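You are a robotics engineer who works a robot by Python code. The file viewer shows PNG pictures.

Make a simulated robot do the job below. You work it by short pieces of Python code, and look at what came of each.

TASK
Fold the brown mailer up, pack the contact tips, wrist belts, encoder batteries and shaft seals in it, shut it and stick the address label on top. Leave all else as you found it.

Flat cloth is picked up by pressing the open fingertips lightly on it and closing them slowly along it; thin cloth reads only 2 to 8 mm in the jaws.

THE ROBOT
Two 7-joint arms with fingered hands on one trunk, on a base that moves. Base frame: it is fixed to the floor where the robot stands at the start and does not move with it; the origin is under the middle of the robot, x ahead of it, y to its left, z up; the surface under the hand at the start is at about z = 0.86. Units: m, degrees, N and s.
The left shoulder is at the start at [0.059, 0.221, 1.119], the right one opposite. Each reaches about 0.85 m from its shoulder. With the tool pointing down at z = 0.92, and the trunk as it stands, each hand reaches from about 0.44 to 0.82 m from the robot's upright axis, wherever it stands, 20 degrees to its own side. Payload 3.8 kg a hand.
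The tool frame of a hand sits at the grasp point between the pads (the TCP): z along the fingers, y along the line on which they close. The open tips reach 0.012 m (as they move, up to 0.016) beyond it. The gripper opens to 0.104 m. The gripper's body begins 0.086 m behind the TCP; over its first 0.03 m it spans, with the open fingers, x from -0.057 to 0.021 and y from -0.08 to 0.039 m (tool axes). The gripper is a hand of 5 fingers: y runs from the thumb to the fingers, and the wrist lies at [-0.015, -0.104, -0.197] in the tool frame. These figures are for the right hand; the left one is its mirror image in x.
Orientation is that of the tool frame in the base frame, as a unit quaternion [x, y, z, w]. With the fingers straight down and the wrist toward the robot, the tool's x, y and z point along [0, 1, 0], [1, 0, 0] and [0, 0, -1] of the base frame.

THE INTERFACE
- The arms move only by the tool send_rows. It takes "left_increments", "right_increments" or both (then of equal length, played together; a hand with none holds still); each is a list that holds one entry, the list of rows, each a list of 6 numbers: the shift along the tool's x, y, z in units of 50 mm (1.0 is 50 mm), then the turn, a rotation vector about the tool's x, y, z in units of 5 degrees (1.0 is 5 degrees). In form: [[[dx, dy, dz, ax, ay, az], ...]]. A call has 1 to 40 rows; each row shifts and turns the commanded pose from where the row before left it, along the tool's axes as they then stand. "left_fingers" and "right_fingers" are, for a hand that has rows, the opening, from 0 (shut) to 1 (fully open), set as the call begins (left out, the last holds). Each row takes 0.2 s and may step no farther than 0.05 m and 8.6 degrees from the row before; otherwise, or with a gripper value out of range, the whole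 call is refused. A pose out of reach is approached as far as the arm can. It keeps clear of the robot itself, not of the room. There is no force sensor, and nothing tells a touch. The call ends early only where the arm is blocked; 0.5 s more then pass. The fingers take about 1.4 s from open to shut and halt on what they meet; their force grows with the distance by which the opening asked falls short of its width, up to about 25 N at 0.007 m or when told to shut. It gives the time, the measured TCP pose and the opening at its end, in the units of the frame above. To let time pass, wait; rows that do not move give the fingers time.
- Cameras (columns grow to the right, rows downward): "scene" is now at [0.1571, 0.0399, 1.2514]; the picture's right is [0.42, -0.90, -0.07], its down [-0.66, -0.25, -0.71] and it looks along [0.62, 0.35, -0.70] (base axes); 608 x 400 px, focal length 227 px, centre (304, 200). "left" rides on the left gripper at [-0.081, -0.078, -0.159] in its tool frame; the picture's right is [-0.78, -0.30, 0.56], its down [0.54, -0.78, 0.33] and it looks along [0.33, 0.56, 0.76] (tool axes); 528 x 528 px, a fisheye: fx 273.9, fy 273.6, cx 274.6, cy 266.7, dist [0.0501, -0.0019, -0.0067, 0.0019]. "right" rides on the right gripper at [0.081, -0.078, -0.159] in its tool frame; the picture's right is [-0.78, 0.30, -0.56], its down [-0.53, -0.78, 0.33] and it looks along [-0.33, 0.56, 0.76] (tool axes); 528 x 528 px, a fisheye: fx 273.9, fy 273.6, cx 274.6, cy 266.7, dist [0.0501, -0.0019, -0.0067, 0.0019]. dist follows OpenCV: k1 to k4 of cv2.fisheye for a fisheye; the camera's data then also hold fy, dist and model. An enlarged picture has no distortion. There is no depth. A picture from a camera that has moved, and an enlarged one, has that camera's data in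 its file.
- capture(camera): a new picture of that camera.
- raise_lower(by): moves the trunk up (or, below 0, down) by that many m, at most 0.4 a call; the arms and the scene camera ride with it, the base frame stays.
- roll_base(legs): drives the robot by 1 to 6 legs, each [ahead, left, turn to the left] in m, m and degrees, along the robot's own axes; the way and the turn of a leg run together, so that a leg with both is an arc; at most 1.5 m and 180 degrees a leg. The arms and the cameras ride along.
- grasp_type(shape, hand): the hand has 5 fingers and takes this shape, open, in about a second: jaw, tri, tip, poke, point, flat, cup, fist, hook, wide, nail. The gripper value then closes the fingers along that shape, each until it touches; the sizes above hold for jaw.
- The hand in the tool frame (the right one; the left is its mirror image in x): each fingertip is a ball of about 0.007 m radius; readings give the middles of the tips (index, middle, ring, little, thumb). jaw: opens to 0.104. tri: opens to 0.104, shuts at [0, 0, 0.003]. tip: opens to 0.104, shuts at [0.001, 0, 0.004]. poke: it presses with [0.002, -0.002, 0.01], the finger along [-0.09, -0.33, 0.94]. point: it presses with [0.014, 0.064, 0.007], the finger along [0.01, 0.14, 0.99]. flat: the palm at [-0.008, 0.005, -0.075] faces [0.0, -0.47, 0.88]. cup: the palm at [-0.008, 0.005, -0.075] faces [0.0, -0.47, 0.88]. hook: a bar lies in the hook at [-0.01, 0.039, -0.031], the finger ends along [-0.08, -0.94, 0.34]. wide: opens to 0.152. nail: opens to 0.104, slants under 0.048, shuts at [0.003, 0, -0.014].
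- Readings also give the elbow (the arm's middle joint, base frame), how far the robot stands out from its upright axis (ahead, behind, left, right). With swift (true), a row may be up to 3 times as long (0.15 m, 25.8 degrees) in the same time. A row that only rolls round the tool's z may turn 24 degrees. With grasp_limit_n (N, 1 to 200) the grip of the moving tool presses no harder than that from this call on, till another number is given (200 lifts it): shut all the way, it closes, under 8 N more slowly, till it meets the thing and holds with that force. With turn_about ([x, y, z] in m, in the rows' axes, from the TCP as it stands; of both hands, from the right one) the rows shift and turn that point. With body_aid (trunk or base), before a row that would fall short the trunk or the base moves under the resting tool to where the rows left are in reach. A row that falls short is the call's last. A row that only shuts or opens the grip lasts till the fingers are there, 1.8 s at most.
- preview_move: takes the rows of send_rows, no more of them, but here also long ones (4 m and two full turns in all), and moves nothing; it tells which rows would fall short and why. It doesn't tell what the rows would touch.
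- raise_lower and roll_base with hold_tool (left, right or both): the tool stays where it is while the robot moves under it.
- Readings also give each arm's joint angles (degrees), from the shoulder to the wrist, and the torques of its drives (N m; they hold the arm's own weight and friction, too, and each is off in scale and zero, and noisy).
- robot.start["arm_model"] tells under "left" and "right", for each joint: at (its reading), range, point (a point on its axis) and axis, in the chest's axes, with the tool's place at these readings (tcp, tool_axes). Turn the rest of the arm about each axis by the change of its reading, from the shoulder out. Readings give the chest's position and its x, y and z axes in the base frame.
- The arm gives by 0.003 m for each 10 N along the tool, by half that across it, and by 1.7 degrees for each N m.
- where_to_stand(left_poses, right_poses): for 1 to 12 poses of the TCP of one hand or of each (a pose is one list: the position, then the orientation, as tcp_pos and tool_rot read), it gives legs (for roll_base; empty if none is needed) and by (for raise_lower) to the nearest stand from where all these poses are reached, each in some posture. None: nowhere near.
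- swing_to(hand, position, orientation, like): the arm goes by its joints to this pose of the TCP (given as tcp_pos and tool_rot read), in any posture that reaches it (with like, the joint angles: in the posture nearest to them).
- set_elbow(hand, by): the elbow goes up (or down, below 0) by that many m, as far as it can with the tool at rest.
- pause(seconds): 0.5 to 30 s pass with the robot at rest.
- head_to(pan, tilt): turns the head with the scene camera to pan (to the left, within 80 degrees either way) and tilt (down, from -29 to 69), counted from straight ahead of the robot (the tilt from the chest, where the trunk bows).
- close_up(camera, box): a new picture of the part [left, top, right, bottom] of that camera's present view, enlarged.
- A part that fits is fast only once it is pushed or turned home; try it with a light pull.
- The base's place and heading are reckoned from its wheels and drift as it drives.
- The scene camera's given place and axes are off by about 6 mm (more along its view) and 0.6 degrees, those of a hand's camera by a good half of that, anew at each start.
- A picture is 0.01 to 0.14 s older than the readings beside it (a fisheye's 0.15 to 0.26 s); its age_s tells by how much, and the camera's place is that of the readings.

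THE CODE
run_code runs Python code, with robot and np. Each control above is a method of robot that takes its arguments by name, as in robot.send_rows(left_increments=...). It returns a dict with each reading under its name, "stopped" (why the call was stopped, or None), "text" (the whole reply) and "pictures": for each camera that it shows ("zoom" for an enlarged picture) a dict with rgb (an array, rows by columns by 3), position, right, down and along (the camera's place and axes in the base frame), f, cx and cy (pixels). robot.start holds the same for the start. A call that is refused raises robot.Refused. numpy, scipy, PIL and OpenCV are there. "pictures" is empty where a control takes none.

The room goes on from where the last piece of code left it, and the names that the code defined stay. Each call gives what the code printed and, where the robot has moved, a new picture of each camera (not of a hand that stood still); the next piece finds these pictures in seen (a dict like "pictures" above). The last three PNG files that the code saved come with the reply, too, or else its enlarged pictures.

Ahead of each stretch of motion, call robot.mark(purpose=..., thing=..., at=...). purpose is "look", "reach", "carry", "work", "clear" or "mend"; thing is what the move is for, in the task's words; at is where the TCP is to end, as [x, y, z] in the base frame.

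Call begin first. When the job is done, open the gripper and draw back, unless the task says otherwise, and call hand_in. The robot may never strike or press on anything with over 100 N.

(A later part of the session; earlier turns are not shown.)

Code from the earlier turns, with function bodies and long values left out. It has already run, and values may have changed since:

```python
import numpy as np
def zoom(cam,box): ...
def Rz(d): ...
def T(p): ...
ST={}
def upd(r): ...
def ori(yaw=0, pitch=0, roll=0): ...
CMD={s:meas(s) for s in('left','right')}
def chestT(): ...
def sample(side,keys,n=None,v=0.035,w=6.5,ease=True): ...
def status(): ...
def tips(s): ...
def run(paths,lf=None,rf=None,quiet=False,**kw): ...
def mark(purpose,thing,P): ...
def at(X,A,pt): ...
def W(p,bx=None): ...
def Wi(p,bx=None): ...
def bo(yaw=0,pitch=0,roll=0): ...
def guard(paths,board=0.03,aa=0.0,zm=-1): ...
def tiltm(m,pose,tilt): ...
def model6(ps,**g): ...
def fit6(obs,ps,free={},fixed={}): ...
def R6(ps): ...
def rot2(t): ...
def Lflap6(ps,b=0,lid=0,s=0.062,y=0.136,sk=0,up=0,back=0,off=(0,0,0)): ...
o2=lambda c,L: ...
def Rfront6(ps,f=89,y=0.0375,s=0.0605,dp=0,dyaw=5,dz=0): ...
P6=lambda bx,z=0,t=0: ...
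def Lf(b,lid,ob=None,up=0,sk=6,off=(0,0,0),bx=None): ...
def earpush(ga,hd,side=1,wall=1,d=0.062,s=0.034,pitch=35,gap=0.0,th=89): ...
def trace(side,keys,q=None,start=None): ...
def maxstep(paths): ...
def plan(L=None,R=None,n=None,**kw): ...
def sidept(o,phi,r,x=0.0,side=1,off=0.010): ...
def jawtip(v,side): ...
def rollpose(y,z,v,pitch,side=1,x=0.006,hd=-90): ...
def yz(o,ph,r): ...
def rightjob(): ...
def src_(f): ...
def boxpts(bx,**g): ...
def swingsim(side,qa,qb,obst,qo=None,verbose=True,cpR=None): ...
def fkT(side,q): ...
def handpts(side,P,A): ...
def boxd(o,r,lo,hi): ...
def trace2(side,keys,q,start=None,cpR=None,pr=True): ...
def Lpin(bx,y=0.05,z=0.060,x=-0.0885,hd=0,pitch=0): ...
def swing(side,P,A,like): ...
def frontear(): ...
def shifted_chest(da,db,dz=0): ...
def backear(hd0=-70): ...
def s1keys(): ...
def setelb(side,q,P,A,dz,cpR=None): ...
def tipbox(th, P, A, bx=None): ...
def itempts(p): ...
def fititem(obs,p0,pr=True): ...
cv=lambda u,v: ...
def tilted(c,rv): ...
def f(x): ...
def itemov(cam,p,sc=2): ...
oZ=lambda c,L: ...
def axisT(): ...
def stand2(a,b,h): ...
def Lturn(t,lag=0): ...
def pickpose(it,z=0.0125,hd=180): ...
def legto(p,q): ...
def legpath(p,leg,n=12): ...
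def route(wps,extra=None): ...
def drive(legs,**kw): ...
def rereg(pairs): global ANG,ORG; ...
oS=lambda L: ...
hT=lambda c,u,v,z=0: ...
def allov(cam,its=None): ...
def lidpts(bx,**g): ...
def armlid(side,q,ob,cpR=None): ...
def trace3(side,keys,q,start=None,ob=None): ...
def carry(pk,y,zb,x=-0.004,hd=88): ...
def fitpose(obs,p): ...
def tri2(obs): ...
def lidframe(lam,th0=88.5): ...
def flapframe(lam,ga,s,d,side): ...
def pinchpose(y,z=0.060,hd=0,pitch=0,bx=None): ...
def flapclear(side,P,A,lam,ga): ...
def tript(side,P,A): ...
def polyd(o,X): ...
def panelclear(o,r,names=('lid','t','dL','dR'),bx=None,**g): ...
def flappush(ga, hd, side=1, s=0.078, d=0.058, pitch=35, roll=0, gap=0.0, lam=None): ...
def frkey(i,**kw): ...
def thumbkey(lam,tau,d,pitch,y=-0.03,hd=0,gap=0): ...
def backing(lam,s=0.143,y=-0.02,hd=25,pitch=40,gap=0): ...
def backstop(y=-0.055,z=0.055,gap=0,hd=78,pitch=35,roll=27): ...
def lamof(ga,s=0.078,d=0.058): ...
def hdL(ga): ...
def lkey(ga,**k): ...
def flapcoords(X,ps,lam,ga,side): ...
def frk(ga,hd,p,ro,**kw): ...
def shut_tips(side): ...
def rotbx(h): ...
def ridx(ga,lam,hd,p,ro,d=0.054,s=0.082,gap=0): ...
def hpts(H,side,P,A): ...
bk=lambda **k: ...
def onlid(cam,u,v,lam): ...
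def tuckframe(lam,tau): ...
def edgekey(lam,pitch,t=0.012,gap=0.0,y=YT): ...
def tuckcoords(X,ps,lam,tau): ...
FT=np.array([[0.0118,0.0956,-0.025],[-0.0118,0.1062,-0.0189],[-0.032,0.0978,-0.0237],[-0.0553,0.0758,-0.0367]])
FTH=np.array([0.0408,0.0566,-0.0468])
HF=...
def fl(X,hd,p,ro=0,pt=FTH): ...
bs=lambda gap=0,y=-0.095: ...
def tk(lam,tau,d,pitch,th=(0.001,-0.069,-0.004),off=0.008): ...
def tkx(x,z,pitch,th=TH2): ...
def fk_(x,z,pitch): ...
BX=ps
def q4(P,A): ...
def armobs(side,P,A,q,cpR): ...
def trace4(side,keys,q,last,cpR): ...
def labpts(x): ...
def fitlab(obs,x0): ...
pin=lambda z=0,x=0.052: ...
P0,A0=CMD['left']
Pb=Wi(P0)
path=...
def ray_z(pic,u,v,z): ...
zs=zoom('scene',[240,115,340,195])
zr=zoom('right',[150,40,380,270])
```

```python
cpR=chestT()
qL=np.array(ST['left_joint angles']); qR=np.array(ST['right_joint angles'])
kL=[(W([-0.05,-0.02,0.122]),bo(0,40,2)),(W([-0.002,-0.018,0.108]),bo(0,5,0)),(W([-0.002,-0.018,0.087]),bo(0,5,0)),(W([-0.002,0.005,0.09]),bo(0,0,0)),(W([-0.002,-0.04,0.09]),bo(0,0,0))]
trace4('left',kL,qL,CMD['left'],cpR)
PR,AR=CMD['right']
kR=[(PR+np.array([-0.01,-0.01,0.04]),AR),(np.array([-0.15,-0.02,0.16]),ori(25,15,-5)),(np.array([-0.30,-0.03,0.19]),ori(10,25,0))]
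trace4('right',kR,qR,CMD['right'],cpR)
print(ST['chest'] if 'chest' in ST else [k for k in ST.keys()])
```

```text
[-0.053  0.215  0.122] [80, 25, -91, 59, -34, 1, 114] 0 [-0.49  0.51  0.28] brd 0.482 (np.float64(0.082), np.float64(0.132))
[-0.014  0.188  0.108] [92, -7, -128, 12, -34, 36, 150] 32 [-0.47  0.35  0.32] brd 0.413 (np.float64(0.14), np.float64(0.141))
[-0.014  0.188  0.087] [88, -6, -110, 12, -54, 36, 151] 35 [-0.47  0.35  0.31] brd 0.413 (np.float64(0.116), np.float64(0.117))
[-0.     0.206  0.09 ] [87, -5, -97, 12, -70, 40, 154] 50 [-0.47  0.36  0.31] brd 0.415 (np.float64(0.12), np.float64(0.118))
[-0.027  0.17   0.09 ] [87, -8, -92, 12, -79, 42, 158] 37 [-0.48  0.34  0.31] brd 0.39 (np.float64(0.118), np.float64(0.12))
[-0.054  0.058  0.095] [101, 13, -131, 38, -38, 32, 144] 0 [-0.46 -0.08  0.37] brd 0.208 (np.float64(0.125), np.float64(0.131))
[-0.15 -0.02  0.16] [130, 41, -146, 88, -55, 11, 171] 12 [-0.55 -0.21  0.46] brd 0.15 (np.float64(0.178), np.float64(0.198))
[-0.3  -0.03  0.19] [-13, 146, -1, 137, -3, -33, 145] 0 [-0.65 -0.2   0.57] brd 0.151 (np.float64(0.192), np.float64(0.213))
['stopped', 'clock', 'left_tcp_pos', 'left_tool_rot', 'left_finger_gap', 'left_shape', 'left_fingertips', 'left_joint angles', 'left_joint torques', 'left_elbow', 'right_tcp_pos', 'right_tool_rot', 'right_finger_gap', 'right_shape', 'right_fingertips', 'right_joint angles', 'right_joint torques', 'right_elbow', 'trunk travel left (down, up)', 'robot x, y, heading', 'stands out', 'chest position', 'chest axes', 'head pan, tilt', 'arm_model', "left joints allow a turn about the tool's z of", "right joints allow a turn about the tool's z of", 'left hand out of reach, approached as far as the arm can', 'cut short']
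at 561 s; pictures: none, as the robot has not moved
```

```python
print([ (j['range']) for j in robot.start['arm_model']['right']['joints']] if 'joints' in robot.start['arm_model']['right'] else robot.start['arm_model']['right'].keys())
print('RIGHT')
for yaw,p in((76,12),(76,22),(60,16),(60,24),(45,22)):
    print(yaw,p)
    ks=[at(W([x,y,0.086]),bo(yaw,p,-1),FT[1]) for x,y in((0.025,-0.012),(-0.02,-0.012))]
    trace4('right',ks,qR,CMD['right'],cpR)
print('LEFT')
FL=FT*np.array([-1,1,1])
for p in (16,24):
    ks=[at(W([x,y,0.086]),bo(0,p,1),FL[1]) for x,y in((-0.035,-0.016),(0.005,-0.016),(0.045,-0.016))]
    trace4('left',ks,qL,CMD['left'],cpR)
print('LEFT poke')
ks=[at(W([x,y,0.079]),bo(0,40,0),[-0.002,-0.002,0.01]) for x,y in((-0.035,-0.016),(0.0,-0.016),(0.04,-0.016))]
trace4('left',ks,qL,CMD['left'],cpR)
```

```text
dict_keys(['at', 'range', 'point', 'axis', 'slides', 'tcp', 'tool_axes'])
RIGHT
76 12
[-0.073  0.122  0.045] [94, 15, -124, 44, -34, 21, 141] 0 [-0.47 -0.08  0.33] brd 0.219 (np.float64(0.072), np.float64(0.077))
[-0.109  0.148  0.045] [103, 15, -135, 61, -35, 11, 152] 0 [-0.47 -0.09  0.37] brd 0.229 (np.float64(0.05), np.float64(0.077))
76 22
[-0.066  0.127  0.028] [85, 20, -109, 46, -31, 14, 124] 0 [-0.48 -0.1   0.29] brd 0.215 (np.float64(0.034), np.float64(0.054))
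[-0.102  0.154  0.028] [93, 22, -122, 62, -30, 2, 133] 0 [-0.47 -0.12  0.33] brd 0.219 (np.float64(0.023), np.float64(0.054))
60 16
[-0.082  0.148  0.038] [104, 7, -146, 55, -32, 1, 171] 9 [-0.46 -0.05  0.37] brd 0.223 (np.float64(0.052), np.float64(0.071))
[-0.118  0.175  0.038] [108, 9, -143, 71, 33, -16, 106] 0 [-0.47 -0.06  0.4 ] brd 0.272 (np.float64(0.025), np.float64(0.068))
60 24
[-0.075  0.151  0.025] [101, 9, -145, 60, -8, -14, 143] 0 [-0.46 -0.06  0.36] brd 0.221 (np.float64(0.015), np.float64(0.05))
[-0.111  0.178  0.025] [105, 8, -145, 71, 0, -22, 137] 0 [-0.46 -0.06  0.38] brd 0.279 (np.float64(0.0), np.float64(0.05))
45 22
[-0.08   0.174  0.028] [102, 2, -143, 61, 33, -29, 115] 0 [-0.46 -0.02  0.36] brd 0.227 (np.float64(0.019), np.float64(0.054))
[-0.117  0.201  0.028] [104, 2, -141, 71, 31, -36, 118] 0 [-0.46 -0.02  0.38] brd 0.325 (np.float64(0.003), np.float64(0.054))
LEFT
[-0.123  0.258  0.038] [105, 20, -139, 70, -4, 1, 123] 0 [-0.48  0.49  0.38] brd 0.507 (np.float64(0.057), np.float64(0.068))
[-0.091  0.234  0.038] [101, 12, -139, 56, -3, 7, 124] 0 [-0.47  0.46  0.36] brd 0.479 (np.float64(0.059), np.float64(0.068))
[-0.059  0.21   0.038] [94, 2, -139, 35, -2, 16, 127] 0 [-0.47  0.4   0.33] brd 0.453 (np.float64(0.057), np.float64(0.068))
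[-0.117  0.254  0.025] [92, 28, -121, 70, -16, -3, 117] 0 [-0.49  0.53  0.32] brd 0.517 (np.float64(0.043), np.float64(0.05))
[-0.085  0.23   0.025] [89, 20, -119, 56, -16, 2, 118] 0 [-0.48  0.48  0.31] brd 0.491 (np.float64(0.031), np.float64(0.05))
[-0.053  0.206  0.025] [84, 8, -116, 36, -16, 11, 117] 0 [-0.47  0.43  0.29] brd 0.465 (np.float64(0.026), np.float64(0.05))
LEFT poke
[-0.042  0.214  0.088] [70, 18, -74, 48, -43, 9, 109] 0 [-0.49  0.48  0.24] brd 0.486 (np.float64(0.052), np.float64(0.098))
[-0.014  0.193  0.088] [72, 3, -61, 23, -42, 19, 94] 0 [-0.48  0.4   0.25] brd 0.463 (np.float64(0.05), np.float64(0.098))
[0.018 0.169 0.088] [71, -9, -23, 13, -80, 21, 92] 31 [-0.48  0.36  0.26] brd 0.426 (np.float64(0.051), np.float64(0.101))
at 561 s; pictures: none, as the robot has not moved
```

```python
prs=lambda x,y,z,p=20:at(W([x,y,z]),bo(76,p,0),FT[1])
Pp,Ap=prs(0.003,-0.008,0.086)
hp=np.array([Wi(p) for p in hpts(HF,'right',Pp,Ap)]); print(np.round(hp[np.argsort(hp[:,2])[:8]],3))
kL=[(W([-0.105,-0.018,0.135]),bo(1,58,3)),(np.array([-0.19,0.29,0.19]),ori(-28,54,2)),(np.array([-0.27,0.32,0.22]),ori(-20,50,0))]
trace4('left',kL,qL,CMD['left'],cpR)
kR=[at(W([0.05,-0.036,0.099]),bo(76,7,-7),FT[0]),prs(0.018,-0.012,0.104,18),prs(0.003,-0.008,0.096)]
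trace4('right',kR,qR,CMD['right'],cpR)
p=plan(L=kL,R=kR,n=11,aa=0.02)
mark('work','address label',prs(0.003,-0.008,0.081)[0])
run(p,lf=1.0,grasp_limit_n=200)
run(guard({'right':[prs(0.003,-0.008,z) for z in (0.090,0.086,0.083,0.081,0.081)]}))
print('R tips',np.round([Wi(t) for t in tips('right')],4))
zoom('scene',[240,115,340,195]); zoom('left',[200,150,400,350]); zoom('right',[150,40,380,270])
```

```text
Traceback (most recent call last):
  File "code305", line 3, in <module>
    hp=np.array([Wi(p) for p in hpts(HF,'right',Pp,Ap)]); print(np.round(hp[np.argsort(hp[:,2])[:8]],3))
                 ~~^^^
  File "code56", line 5, in Wi
    bx=bx or BX; return Rz(-bx[2])@(np.array(p,float)-[bx[0],bx[1],0])
                        ~~~~~~~~~~^^~~~~~~~~~~~~~~~~~~~~~~~~~~~~~~~~~~
ValueError: matmul: Input operand 1 has a mismatch in its core dimension 0, with gufunc signature (n?,k),(k,m?)->(n?,m?) (size 24 is different from 3)
at 561 s; pictures: none, as the robot has not moved
```

```python
h=hpts(HF,'right',Pp,Ap); print(type(h),[np.shape(x) for x in h])
hp=np.array([Wi(p) for p in h[0]]); r_=np.array(h[1]); o=np.argsort(hp[:,2]-r_)[:10]; print(np.round(np.c_[hp[o],hp[o,2]-r_[o]],3))
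kL=[(W([-0.105,-0.018,0.135]),bo(1,58,3)),(np.array([-0.19,0.29,0.19]),ori(-28,54,2)),(np.array([-0.27,0.32,0.22]),ori(-20,50,0))]
trace4('left',kL,qL,CMD['left'],cpR)
kR=[at(W([0.05,-0.036,0.099]),bo(76,7,-7),FT[0]),prs(0.018,-0.012,0.104,18),prs(0.003,-0.008,0.096)]
trace4('right',kR,qR,CMD['right'],cpR)
p=plan(L=kL,R=kR,n=11,aa=0.02)
```

```text
<class 'tuple'> [(24, 3), (24,)]
[[ 0.003 -0.008  0.086  0.079]
 [ 0.02  -0.022  0.088  0.081]
 [-0.023 -0.014  0.088  0.081]
 [-0.003 -0.031  0.094  0.085]
 [ 0.037 -0.052  0.092  0.085]
 [ 0.014 -0.045  0.095  0.086]
 [-0.027 -0.037  0.096  0.087]
 [-0.062 -0.13   0.108  0.088]
 [-0.062 -0.073  0.098  0.088]
 [-0.063 -0.097  0.101  0.088]]
[-0.096  0.249  0.135] [43, 25, -39, 75, -43, 10, 82] 0 [-0.57  0.52  0.15] brd 0.516 (np.float64(0.063), np.float64(0.106))
[-0.19  0.29  0.19] [51, 55, -61, 111, -27, -21, 90] 0 [-0.61  0.64  0.23] brd 0.531 (np.float64(0.141), np.float64(0.175))
[-0.27  0.32  0.22] [52, 70, -62, 134, -14, -39, 87] 0 [-0.66  0.68  0.28] brd 0.564 (np.float64(0.188), np.float64(0.217))
[-0.043  0.072  0.064] [93, 9, -125, 26, -34, 33, 135] 0 [-0.46 -0.05  0.32] brd 0.209 (np.float64(0.094), np.float64(0.099))
[-0.075  0.129  0.053] [94, 19, -120, 51, -32, 15, 136] 0 [-0.47 -0.1   0.33] brd 0.209 (np.float64(0.069), np.float64(0.081))
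[-0.083  0.143  0.042] [92, 20, -119, 55, -33, 10, 136] 0 [-0.47 -0.11  0.33] brd 0.222 (np.float64(0.051), np.float64(0.069))
rows 11 board 0.206 arm-arm 0.132 zmin 0.069 ikerr 0.0 every row is in reach
at 561 s; pictures: scene
```

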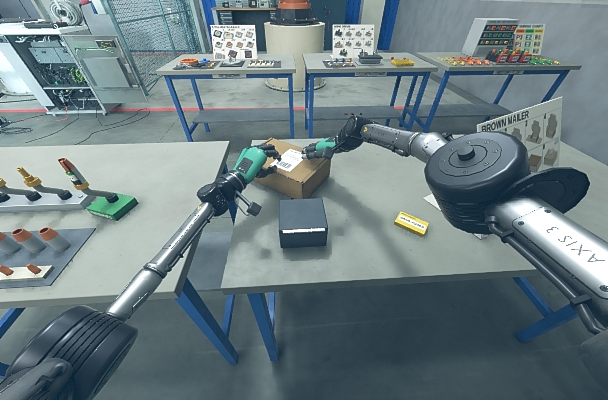

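```python
prs=lambda x,y,z,p=19:at(W([x,y,z]),bo(76,p,0),FT[1])
kR=[at(W([0.05,-0.036,0.099]),bo(76,7,-7),FT[0]),prs(0.018,-0.012,0.104,17),prs(0.003,-0.008,0.096)]
p=plan(L=kL[:2],R=kR,n=9,aa=0.02)
mark('work','address label',prs(0.003,-0.008,0.081)[0])
run(p)
pr=[prs(0.003,-0.008,z) for z in (0.091,0.087,0.084,0.081,0.0805,0.0805)]
run(guard({'left':sample('left',kL[2:],n=6),'right':pr}),lf=1.0,grasp_limit_n=200)
print('R tips',np.round([Wi(t) for t in tips('right')],4))
zoom('scene',[240,115,340,195]); zoom('right',[150,40,380,270])
```

```text
rows 9 board 0.207 arm-arm 0.131 zmin 0.071 ikerr 0.0 every row is in reach
left jaw p [-0.1923  0.2907  0.1912] ypr [-28.   54.1   2.3] err mm [-2.3  0.7  1.2] deg 0.3 gap 0.0137 q [49.7, 55.3, -59.6, 111.9, -25.6, -21.0, 87.8] elb [-0.616  0.639  0.229]
right flat p [-0.0869  0.1413  0.0457] ypr [39.4 18.8 -0.1] err mm [-2.8 -0.8  2.1] deg 0.2 gap 0.0959 q [94.5, 20.0, -122.3, 56.1, -33.0, 10.0, 138.5] elb [-0.47  -0.106  0.335]
rows 6 board 0.23 arm-arm 0.146 zmin 0.055 ikerr 0.0001 every row is in reach
left jaw p [-0.2716  0.32    0.2217] ypr [-20.2  50.    0.2] err mm [-1.6 -0.   1.7] deg 0.2 gap 0.1018 q [51.9, 70.9, -61.6, 134.5, -13.2, -39.7, 86.0] elb [-0.66   0.68   0.275]
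right flat p [-0.0848  0.142   0.0312] ypr [39.4 19.3 -0.2] err mm [-0.7 -0.1  3.1] deg 0.3 gap 0.0959 q [92.3, 20.1, -120.3, 54.9, -33.2, 9.8, 136.5] elb [-0.47  -0.106  0.321]
R tips [[-0.0223 -0.0132  0.0868]
 [ 0.0014 -0.0089  0.0862]
 [ 0.0197 -0.0228  0.0889]
 [ 0.0354 -0.0536  0.091 ]
 [-0.0612 -0.0493  0.095 ]]
at 565 s; pictures: scene, right, left, 1132_zoom.png, 1133_zoom.png
```

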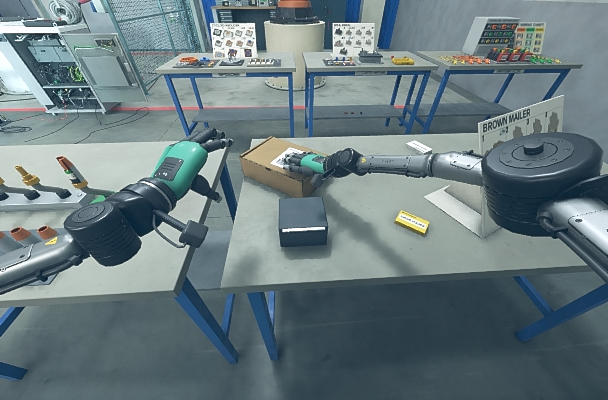

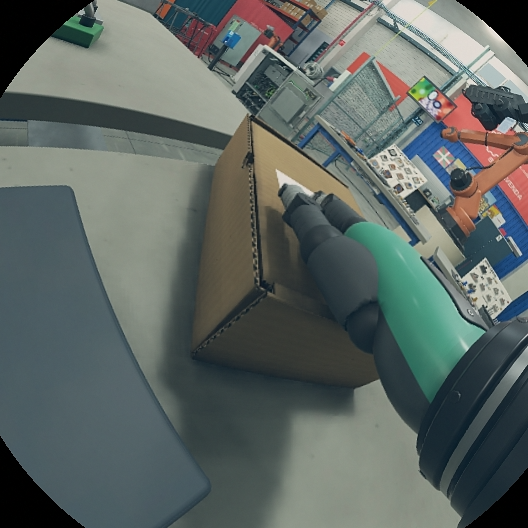

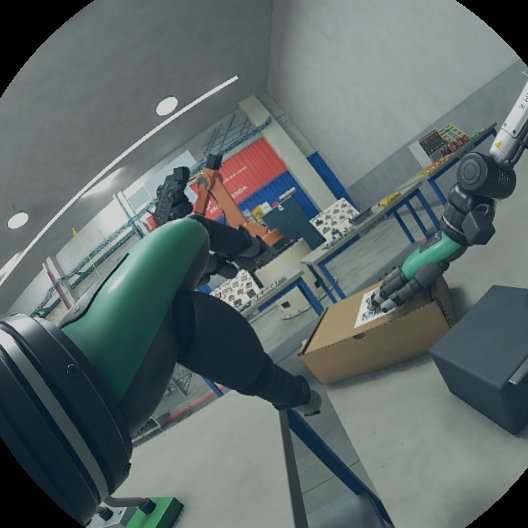

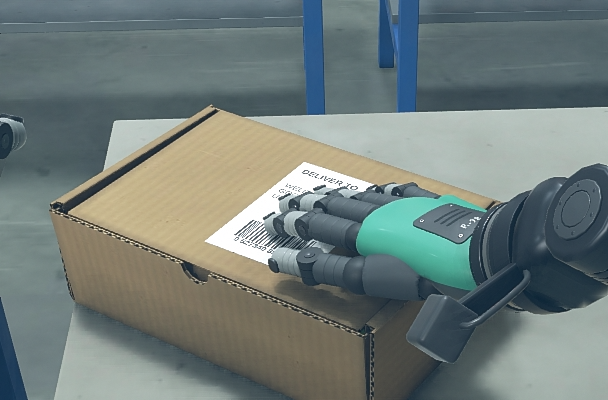

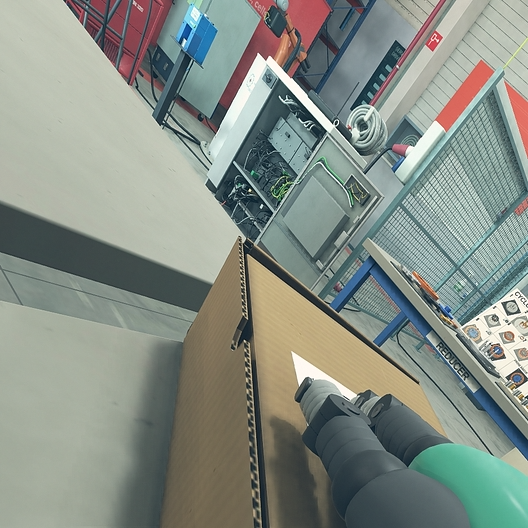

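```python
tq0=np.array(ST['right_joint torques']); print(tq0)
run(guard({'right':[prs(0.003,-0.008,z,p_) for z,p_ in ((0.079,17.5),(0.077,16),(0.0755,15),(0.075,15),(0.075,15),(0.075,15))]}))
print(np.array(ST['right_joint torques']))
print('R tips',np.round([Wi(t) for t in tips('right')],4))
zoom('scene',[240,115,340,195]); zoom('left',[290,250,470,400])
```

```text
[16.17 -1.3   5.8  -2.83  0.23 -0.34 -0.05]
rows 6 board 0.232 arm-arm 0.192 zmin 0.057 ikerr 0.0 every row is in reach
left jaw p [-0.2717  0.3199  0.2217] ypr [-20.3  50.    0.2] err mm [-1.7 -0.1  1.7] deg 0.3 gap 0.1018 q [52.0, 70.9, -61.6, 134.5, -13.2, -39.6, 86.0] elb [-0.66   0.68   0.275]
right flat p [-0.0884  0.1399  0.0359] ypr [39.5 16.  -0.4] err mm [-1.6  0.   6.6] deg 1.1 gap 0.0959 q [95.4, 18.1, -125.0, 53.9, -32.4, 12.5, 140.2] elb [-0.47  -0.097  0.335]
[14.41 -0.59  3.81 -2.93  0.    0.19 -0.03]
R tips [[-0.0245 -0.0156  0.0875]
 [-0.0007 -0.0093  0.0859]
 [ 0.0195 -0.0221  0.0886]
 [ 0.0343 -0.054   0.0925]
 [-0.0622 -0.0497  0.0973]]
at 567 s; pictures: scene, right, 1137_zoom.png, 1138_zoom.png
```

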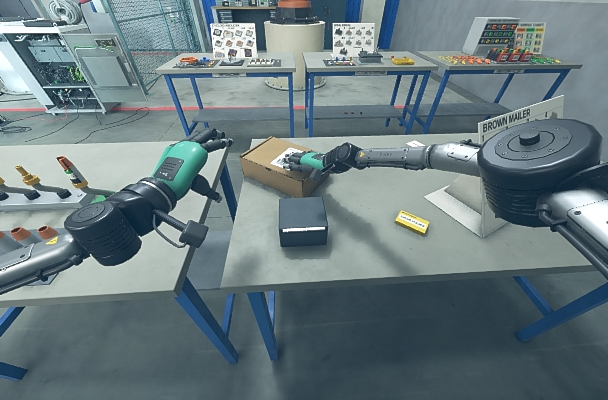

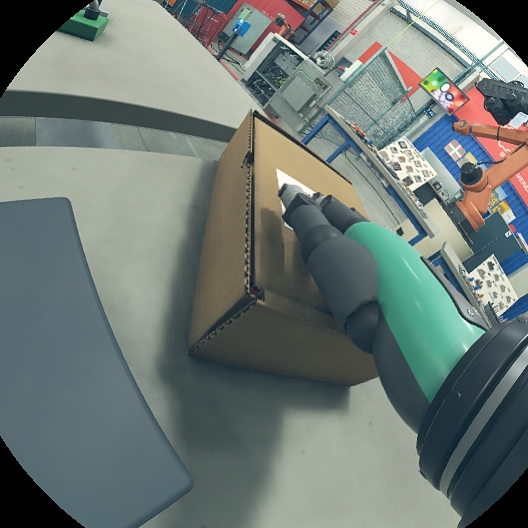

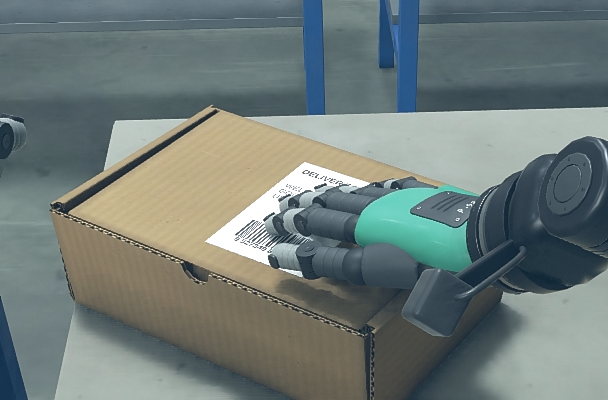

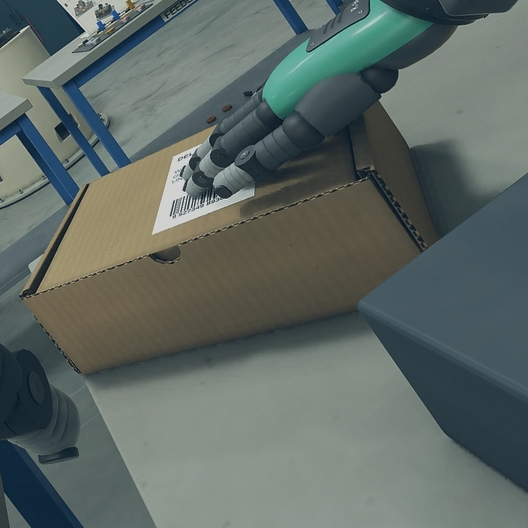

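```python
z0=zoom('scene',[240,115,340,195])
seq=[(0.003,-0.008,0.072),(0.003,-0.008,0.069),(0.003,-0.008,0.069),(0.003,-0.008,0.069),(0.003,-0.008,0.069)]
run(guard({'right':[prs(x,y,z,15) for x,y,z in seq]}))
print(np.array(ST['right_joint torques'])); print('R tips',np.round([Wi(t) for t in tips('right')],4))
seq=[(0.003,-0.008,0.076),(0.003,-0.008,0.082),(0.001,-0.008,0.0825),(-0.004,-0.007,0.0825),(-0.010,-0.006,0.082),(-0.016,-0.005,0.0815),(-0.020,-0.004,0.081),(-0.020,-0.004,0.076),(-0.020,-0.004,0.072),(-0.020,-0.004,0.072),(-0.020,-0.004,0.072)]
mark('work','address label',prs(*seq[-1],15)[0])
run(guard({'right':[prs(x,y,z,15) for x,y,z in seq]}))
print(np.array(ST['right_joint torques'])); print('R tips',np.round([Wi(t) for t in tips('right')],4))
z1=zoom('scene',[240,115,340,195]); zoom('left',[290,250,470,400])
```

```text
rows 5 board 0.236 arm-arm 0.194 zmin 0.053 ikerr 0.0 every row is in reach
left jaw p [-0.273   0.3207  0.2205] ypr [-20.3  50.    0.2] err mm [-3.   0.7  0.5] deg 0.3 gap 0.1018 q [51.9, 70.9, -61.6, 134.5, -13.2, -39.6, 86.0] elb [-0.662  0.679  0.273]
right flat p [-0.0873  0.141   0.0332] ypr [39.5 17.1 -0.6] err mm [-0.6  1.1  9.9] deg 2.1 gap 0.0002 q [94.4, 18.5, -123.7, 53.9, -32.5, 11.6, 138.8] elb [-0.47  -0.097  0.328]
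[10.7   0.4   1.35 -2.39 -0.05  1.01 -0.1 ]
R tips [[-0.0248 -0.0149  0.0863]
 [ 0.0005 -0.0083  0.0842]
 [ 0.0191 -0.0237  0.0854]
 [ 0.034  -0.0534  0.0911]
 [-0.0626 -0.0492  0.0951]]
rows 11 board 0.235 arm-arm 0.169 zmin 0.056 ikerr 0.0001 every row is in reach
left jaw p [-0.2727  0.3198  0.22  ] ypr [-20.2  50.1   0.3] err mm [-2.7 -0.2  0. ] deg 0.4 gap 0.1018 q [52.0, 70.9, -61.6, 134.5, -13.2, -39.6, 86.0] elb [-0.662  0.679  0.273]
right flat p [-0.1019  0.1555  0.033 ] ypr [38.7 16.8 -0.4] err mm [ 1.  -1.3  6.7] deg 2.0 gap 0.0002 q [98.8, 17.3, -130.6, 60.0, -31.6, 6.5, 144.9] elb [-0.468 -0.095  0.349]
[12.86 -2.6   3.99 -0.83 -0.04  0.68 -0.16]
R tips [[-0.0437 -0.011   0.0844]
 [-0.0185 -0.0051  0.084 ]
 [ 0.0004 -0.0205  0.0858]
 [ 0.0146 -0.0512  0.0905]
 [-0.0819 -0.0457  0.0949]]
at 571 s; pictures: scene, right, 1140_zoom.png, 1145_zoom.png, 1146_zoom.png
```

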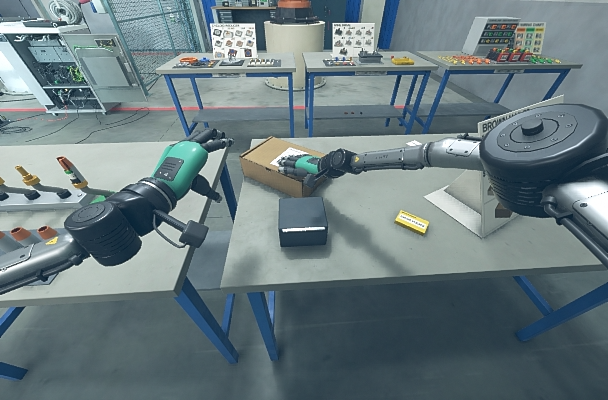

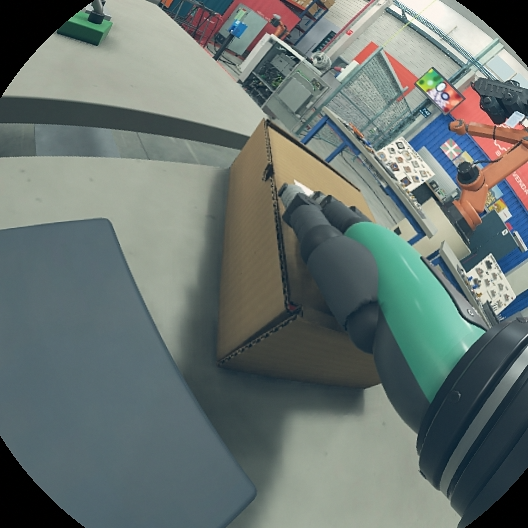

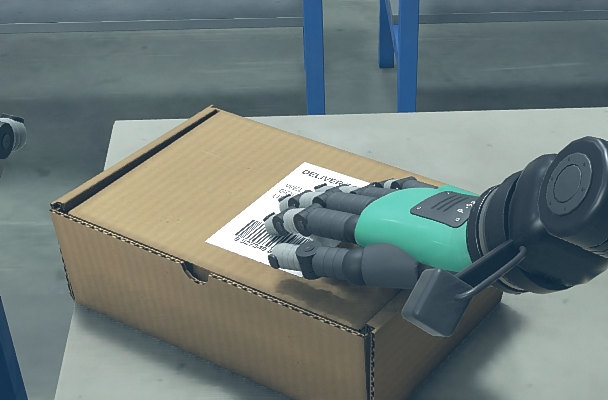

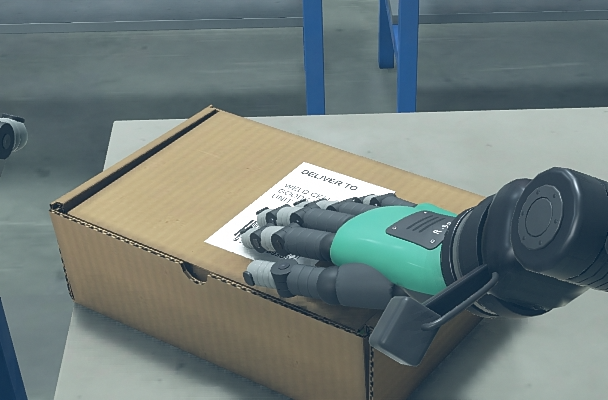

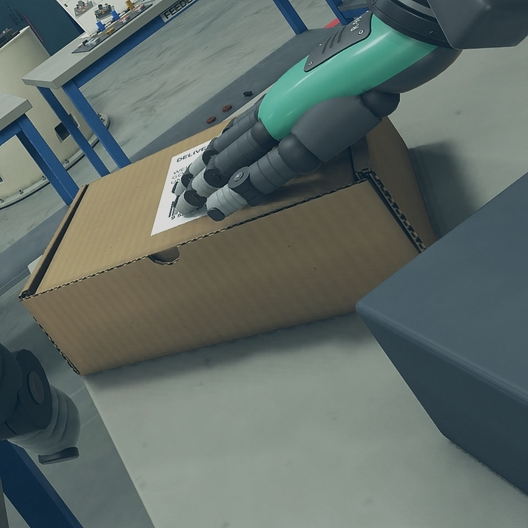

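```python
qR=np.array(ST['right_joint angles']); cpR=chestT()
seq=[(-0.020,-0.004,0.078),(-0.019,-0.004,0.0822),(-0.012,-0.005,0.083),(-0.001,-0.006,0.0835),(0.012,-0.007,0.084),(0.024,-0.008,0.084),(0.032,-0.008,0.0835),(0.034,-0.008,0.082),(0.034,-0.008,0.077),(0.034,-0.008,0.0735),(0.034,-0.008,0.073),(0.034,-0.008,0.073)]
mark('work','address label',prs(*seq[-1],15)[0])
run(guard({'right':[prs(x,y,z,15) for x,y,z in seq]}))
print('R tips',np.round([Wi(t) for t in tips('right')],4))
z2=zoom('scene',[240,115,340,195]); zoom('left',[290,250,470,400])
qR=np.array(ST['right_joint angles']); cpR=chestT()
for yaw,pt in((45,28),(50,35),(40,40)):
    kR=[prs(0.034,-0.009,0.10,15),prs(0.025,-0.04,0.15,19),(np.array([-0.19,0.0,0.17]),ori(yaw,pt,0))]
    trace4('right',kR,qR,CMD['right'],cpR)
```

```text
rows 12 board 0.222 arm-arm 0.169 zmin 0.057 ikerr 0.0001 every row is in reach
left jaw p [-0.273   0.32    0.2201] ypr [-20.2  50.1   0.3] err mm [-3.  -0.   0.1] deg 0.4 gap 0.1018 q [51.9, 70.9, -61.6, 134.5, -13.2, -39.6, 86.0] elb [-0.662  0.679  0.273]
right flat p [-0.0621  0.1206  0.0339] ypr [39.6 16.6 -0.5] err mm [-0.2 -0.8  6.6] deg 1.6 gap 0.0962 q [89.6, 15.8, -117.3, 41.1, -29.9, 20.0, 130.6] elb [-0.466 -0.084  0.306]
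R tips [[ 0.0071 -0.0149  0.0846]
 [ 0.0333 -0.0082  0.0854]
 [ 0.052  -0.0238  0.0863]
 [ 0.0666 -0.0542  0.0912]
 [-0.0299 -0.0501  0.0956]]
[-0.062  0.121  0.054] [93, 15, -120, 42, -30, 22, 135] 0 [-0.47 -0.08  0.32] brd 0.22 (np.float64(0.077), np.float64(0.084))
[-0.086  0.103  0.098] [102, 26, -124, 62, -32, 14, 139] 0 [-0.48 -0.14  0.37] brd 0.2 (np.float64(0.098), np.float64(0.125))
[-0.19  0.    0.17] [109, 63, -117, 96, -35, 17, 126] 0 [-0.6  -0.28  0.37] brd 0.139 (np.float64(0.168), np.float64(0.191))
[-0.062  0.121  0.054] [93, 15, -120, 42, -30, 22, 135] 0 [-0.47 -0.08  0.32] brd 0.22 (np.float64(0.077), np.float64(0.084))
[-0.086  0.103  0.098] [102, 26, -124, 62, -32, 14, 139] 0 [-0.48 -0.14  0.37] brd 0.2 (np.float64(0.098), np.float64(0.125))
[-0.19  0.    0.17] [89, 66, -95, 92, -26, 23, 107] 0 [-0.61 -0.28  0.33] brd 0.119 (np.float64(0.169), np.float64(0.185))
[-0.062  0.121  0.054] [93, 15, -120, 42, -30, 22, 135] 0 [-0.47 -0.08  0.32] brd 0.22 (np.float64(0.077), np.float64(0.084))
[-0.086  0.103  0.098] [102, 26, -124, 62, -32, 14, 139] 0 [-0.48 -0.14  0.37] brd 0.2 (np.float64(0.098), np.float64(0.125))
[-0.19  0.    0.17] [79, 69, -86, 101, -33, 8, 113] 0 [-0.63 -0.29  0.31] brd 0.145 (np.float64(0.165), np.float64(0.18))
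at 573 s; pictures: scene, right, 1150_zoom.png, 1151_zoom.png
```

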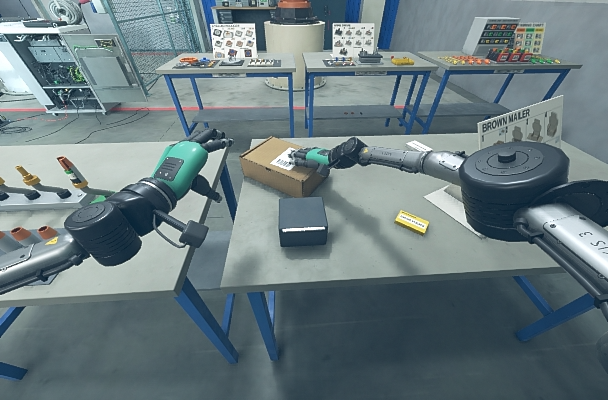

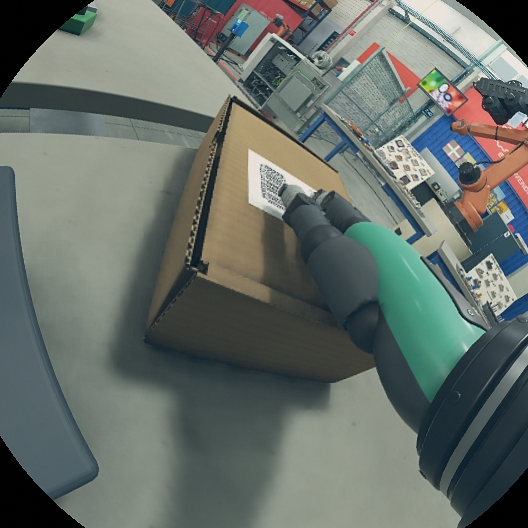

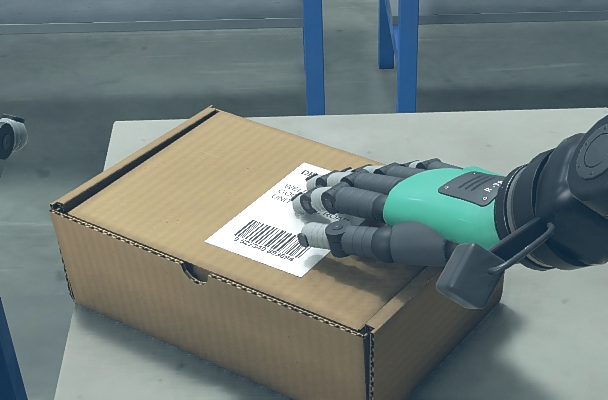

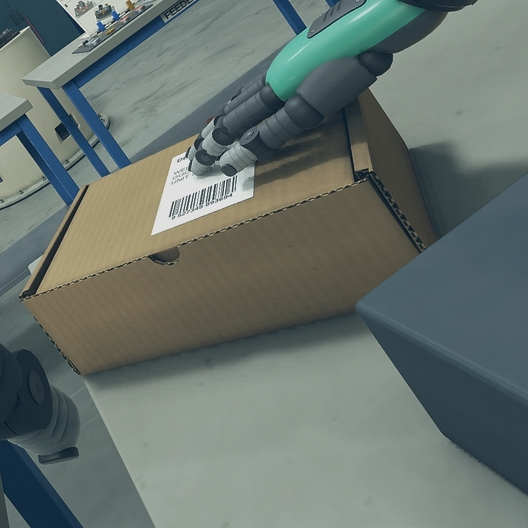

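```python
kR=[prs(0.034,-0.009,0.10,15),prs(0.025,-0.04,0.15,20),(np.array([-0.21,0.0,0.18]),ori(40,36,0))]
p=plan(R=kR,n=12,aa=0.02)
mark('clear','address label',kR[-1][0])
run(p,rf=1.0)
zoom('scene',[235,118,345,200]); zoom('left',[290,250,470,400]); zoom('right',[150,130,380,360])
```

```text
rows 12 board 0.161 arm-arm 0.209 zmin 0.074 ikerr 0.0001 every row is in reach
left jaw p [-0.2712  0.3209  0.221 ] ypr [-20.3  50.    0.2] err mm [-1.2  0.9  1. ] deg 0.3 gap 0.1018 q [51.7, 70.8, -61.7, 134.3, -13.6, -39.5, 86.2] elb [-0.661  0.681  0.277]
right flat p [-0.2118 -0.0012  0.1822] ypr [40.  36.   0.2] err mm [-1.8 -1.2  2.2] deg 0.2 gap 0.0001 q [103.7, 71.7, -111.8, 106.6, -38.6, 6.1, 126.3] elb [-0.633 -0.298  0.358]
at 576 s; pictures: scene, right, 1155_zoom.png, 1156_zoom.png, 1157_zoom.png
```

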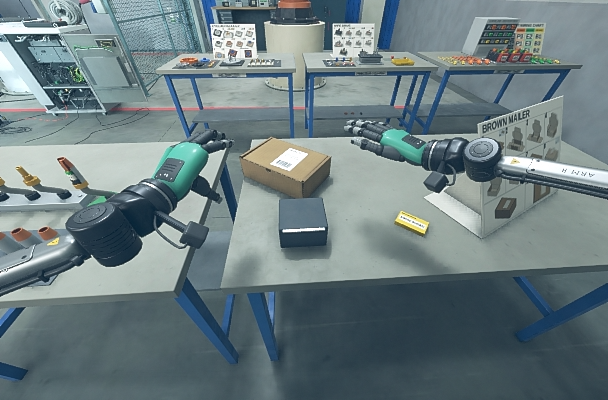

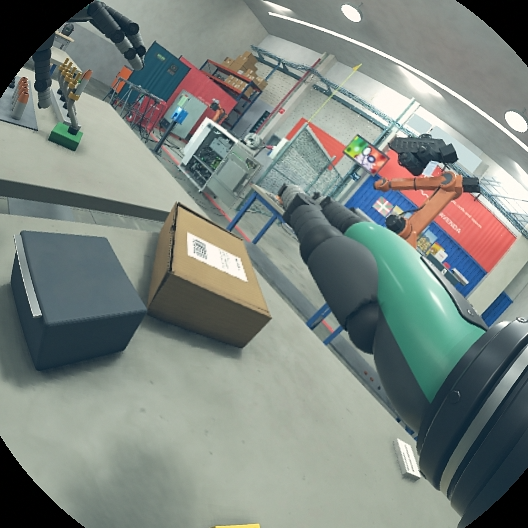

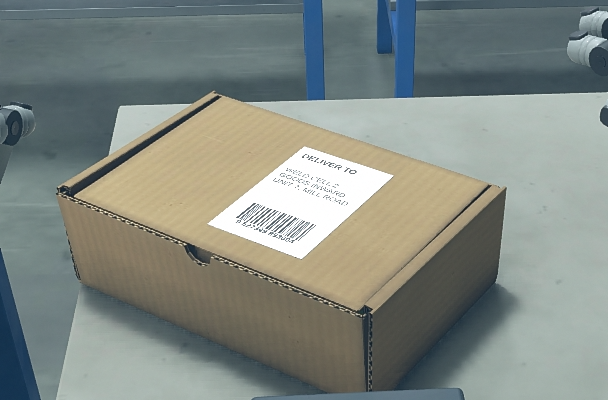

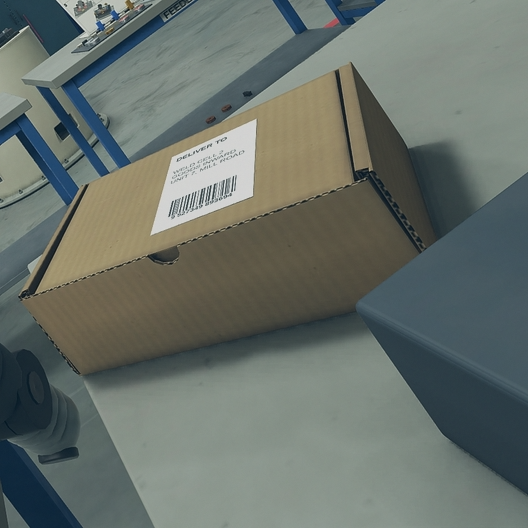

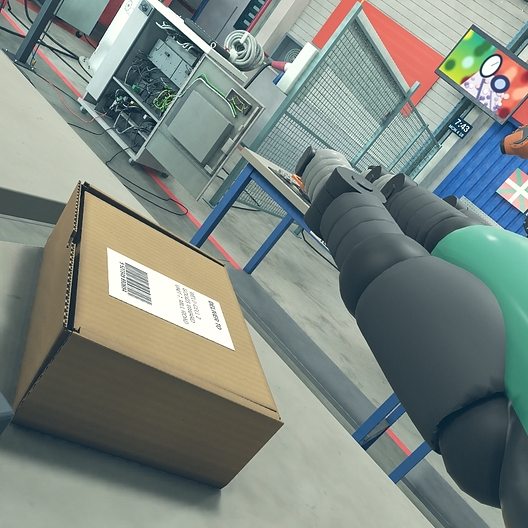

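```python
mark('clear','address label',CMD['right'][0])
upd(robot.grasp_type(shape='jaw',hand='right')); status()
zoom('scene',[220,90,580,300]); zoom('scene',[235,118,345,200]); zoom('right',[370,410,450,490])
```

```text
left jaw p [-0.2713  0.3206  0.2211] ypr [-20.3  50.    0.2] err mm [-1.3  0.6  1.1] deg 0.3 gap 0.1018 q [51.7, 70.8, -61.7, 134.3, -13.6, -39.6, 86.2] elb [-0.661  0.681  0.277]
right jaw p [-0.2117 -0.0011  0.1821] ypr [40.  35.9  0.1] err mm [-1.7 -1.1  2.1] deg 0.2 gap 0.097 q [103.7, 71.6, -111.8, 106.5, -38.5, 6.2, 126.3] elb [-0.633 -0.299  0.356]
at 578 s; pictures: scene, right, 1160_zoom.png, 1161_zoom.png, 1162_zoom.png
```

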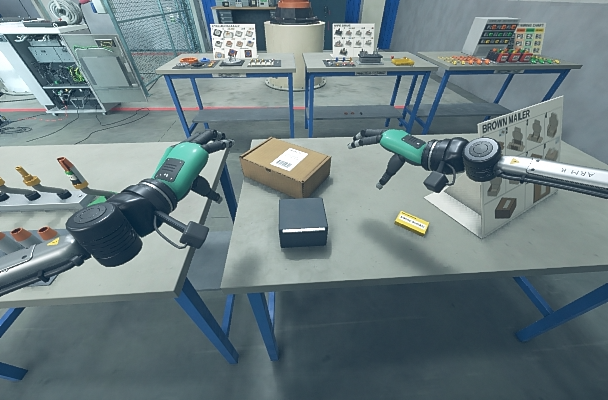

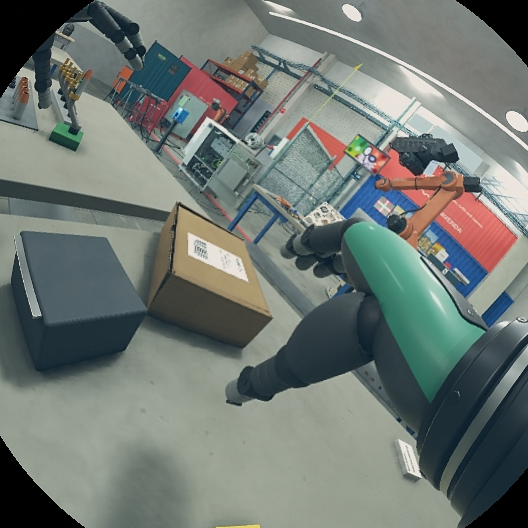

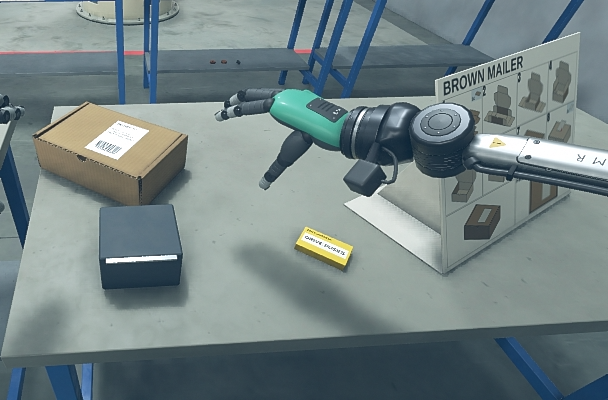

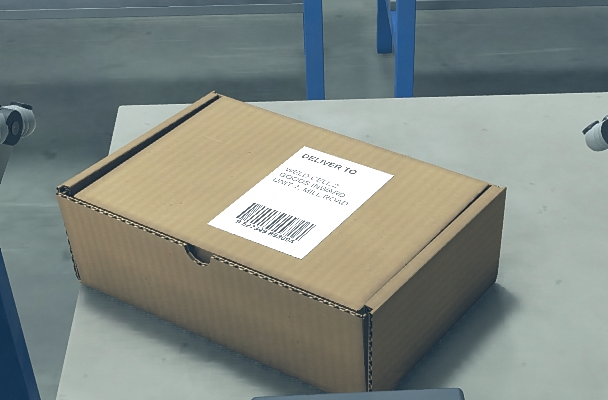

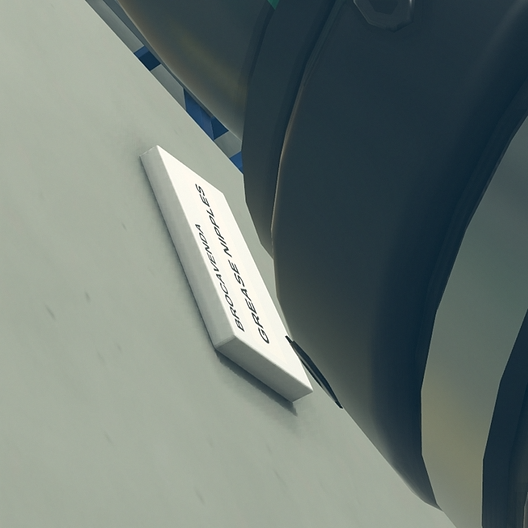

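Request:
hand_in()

```text
Handed in.
```

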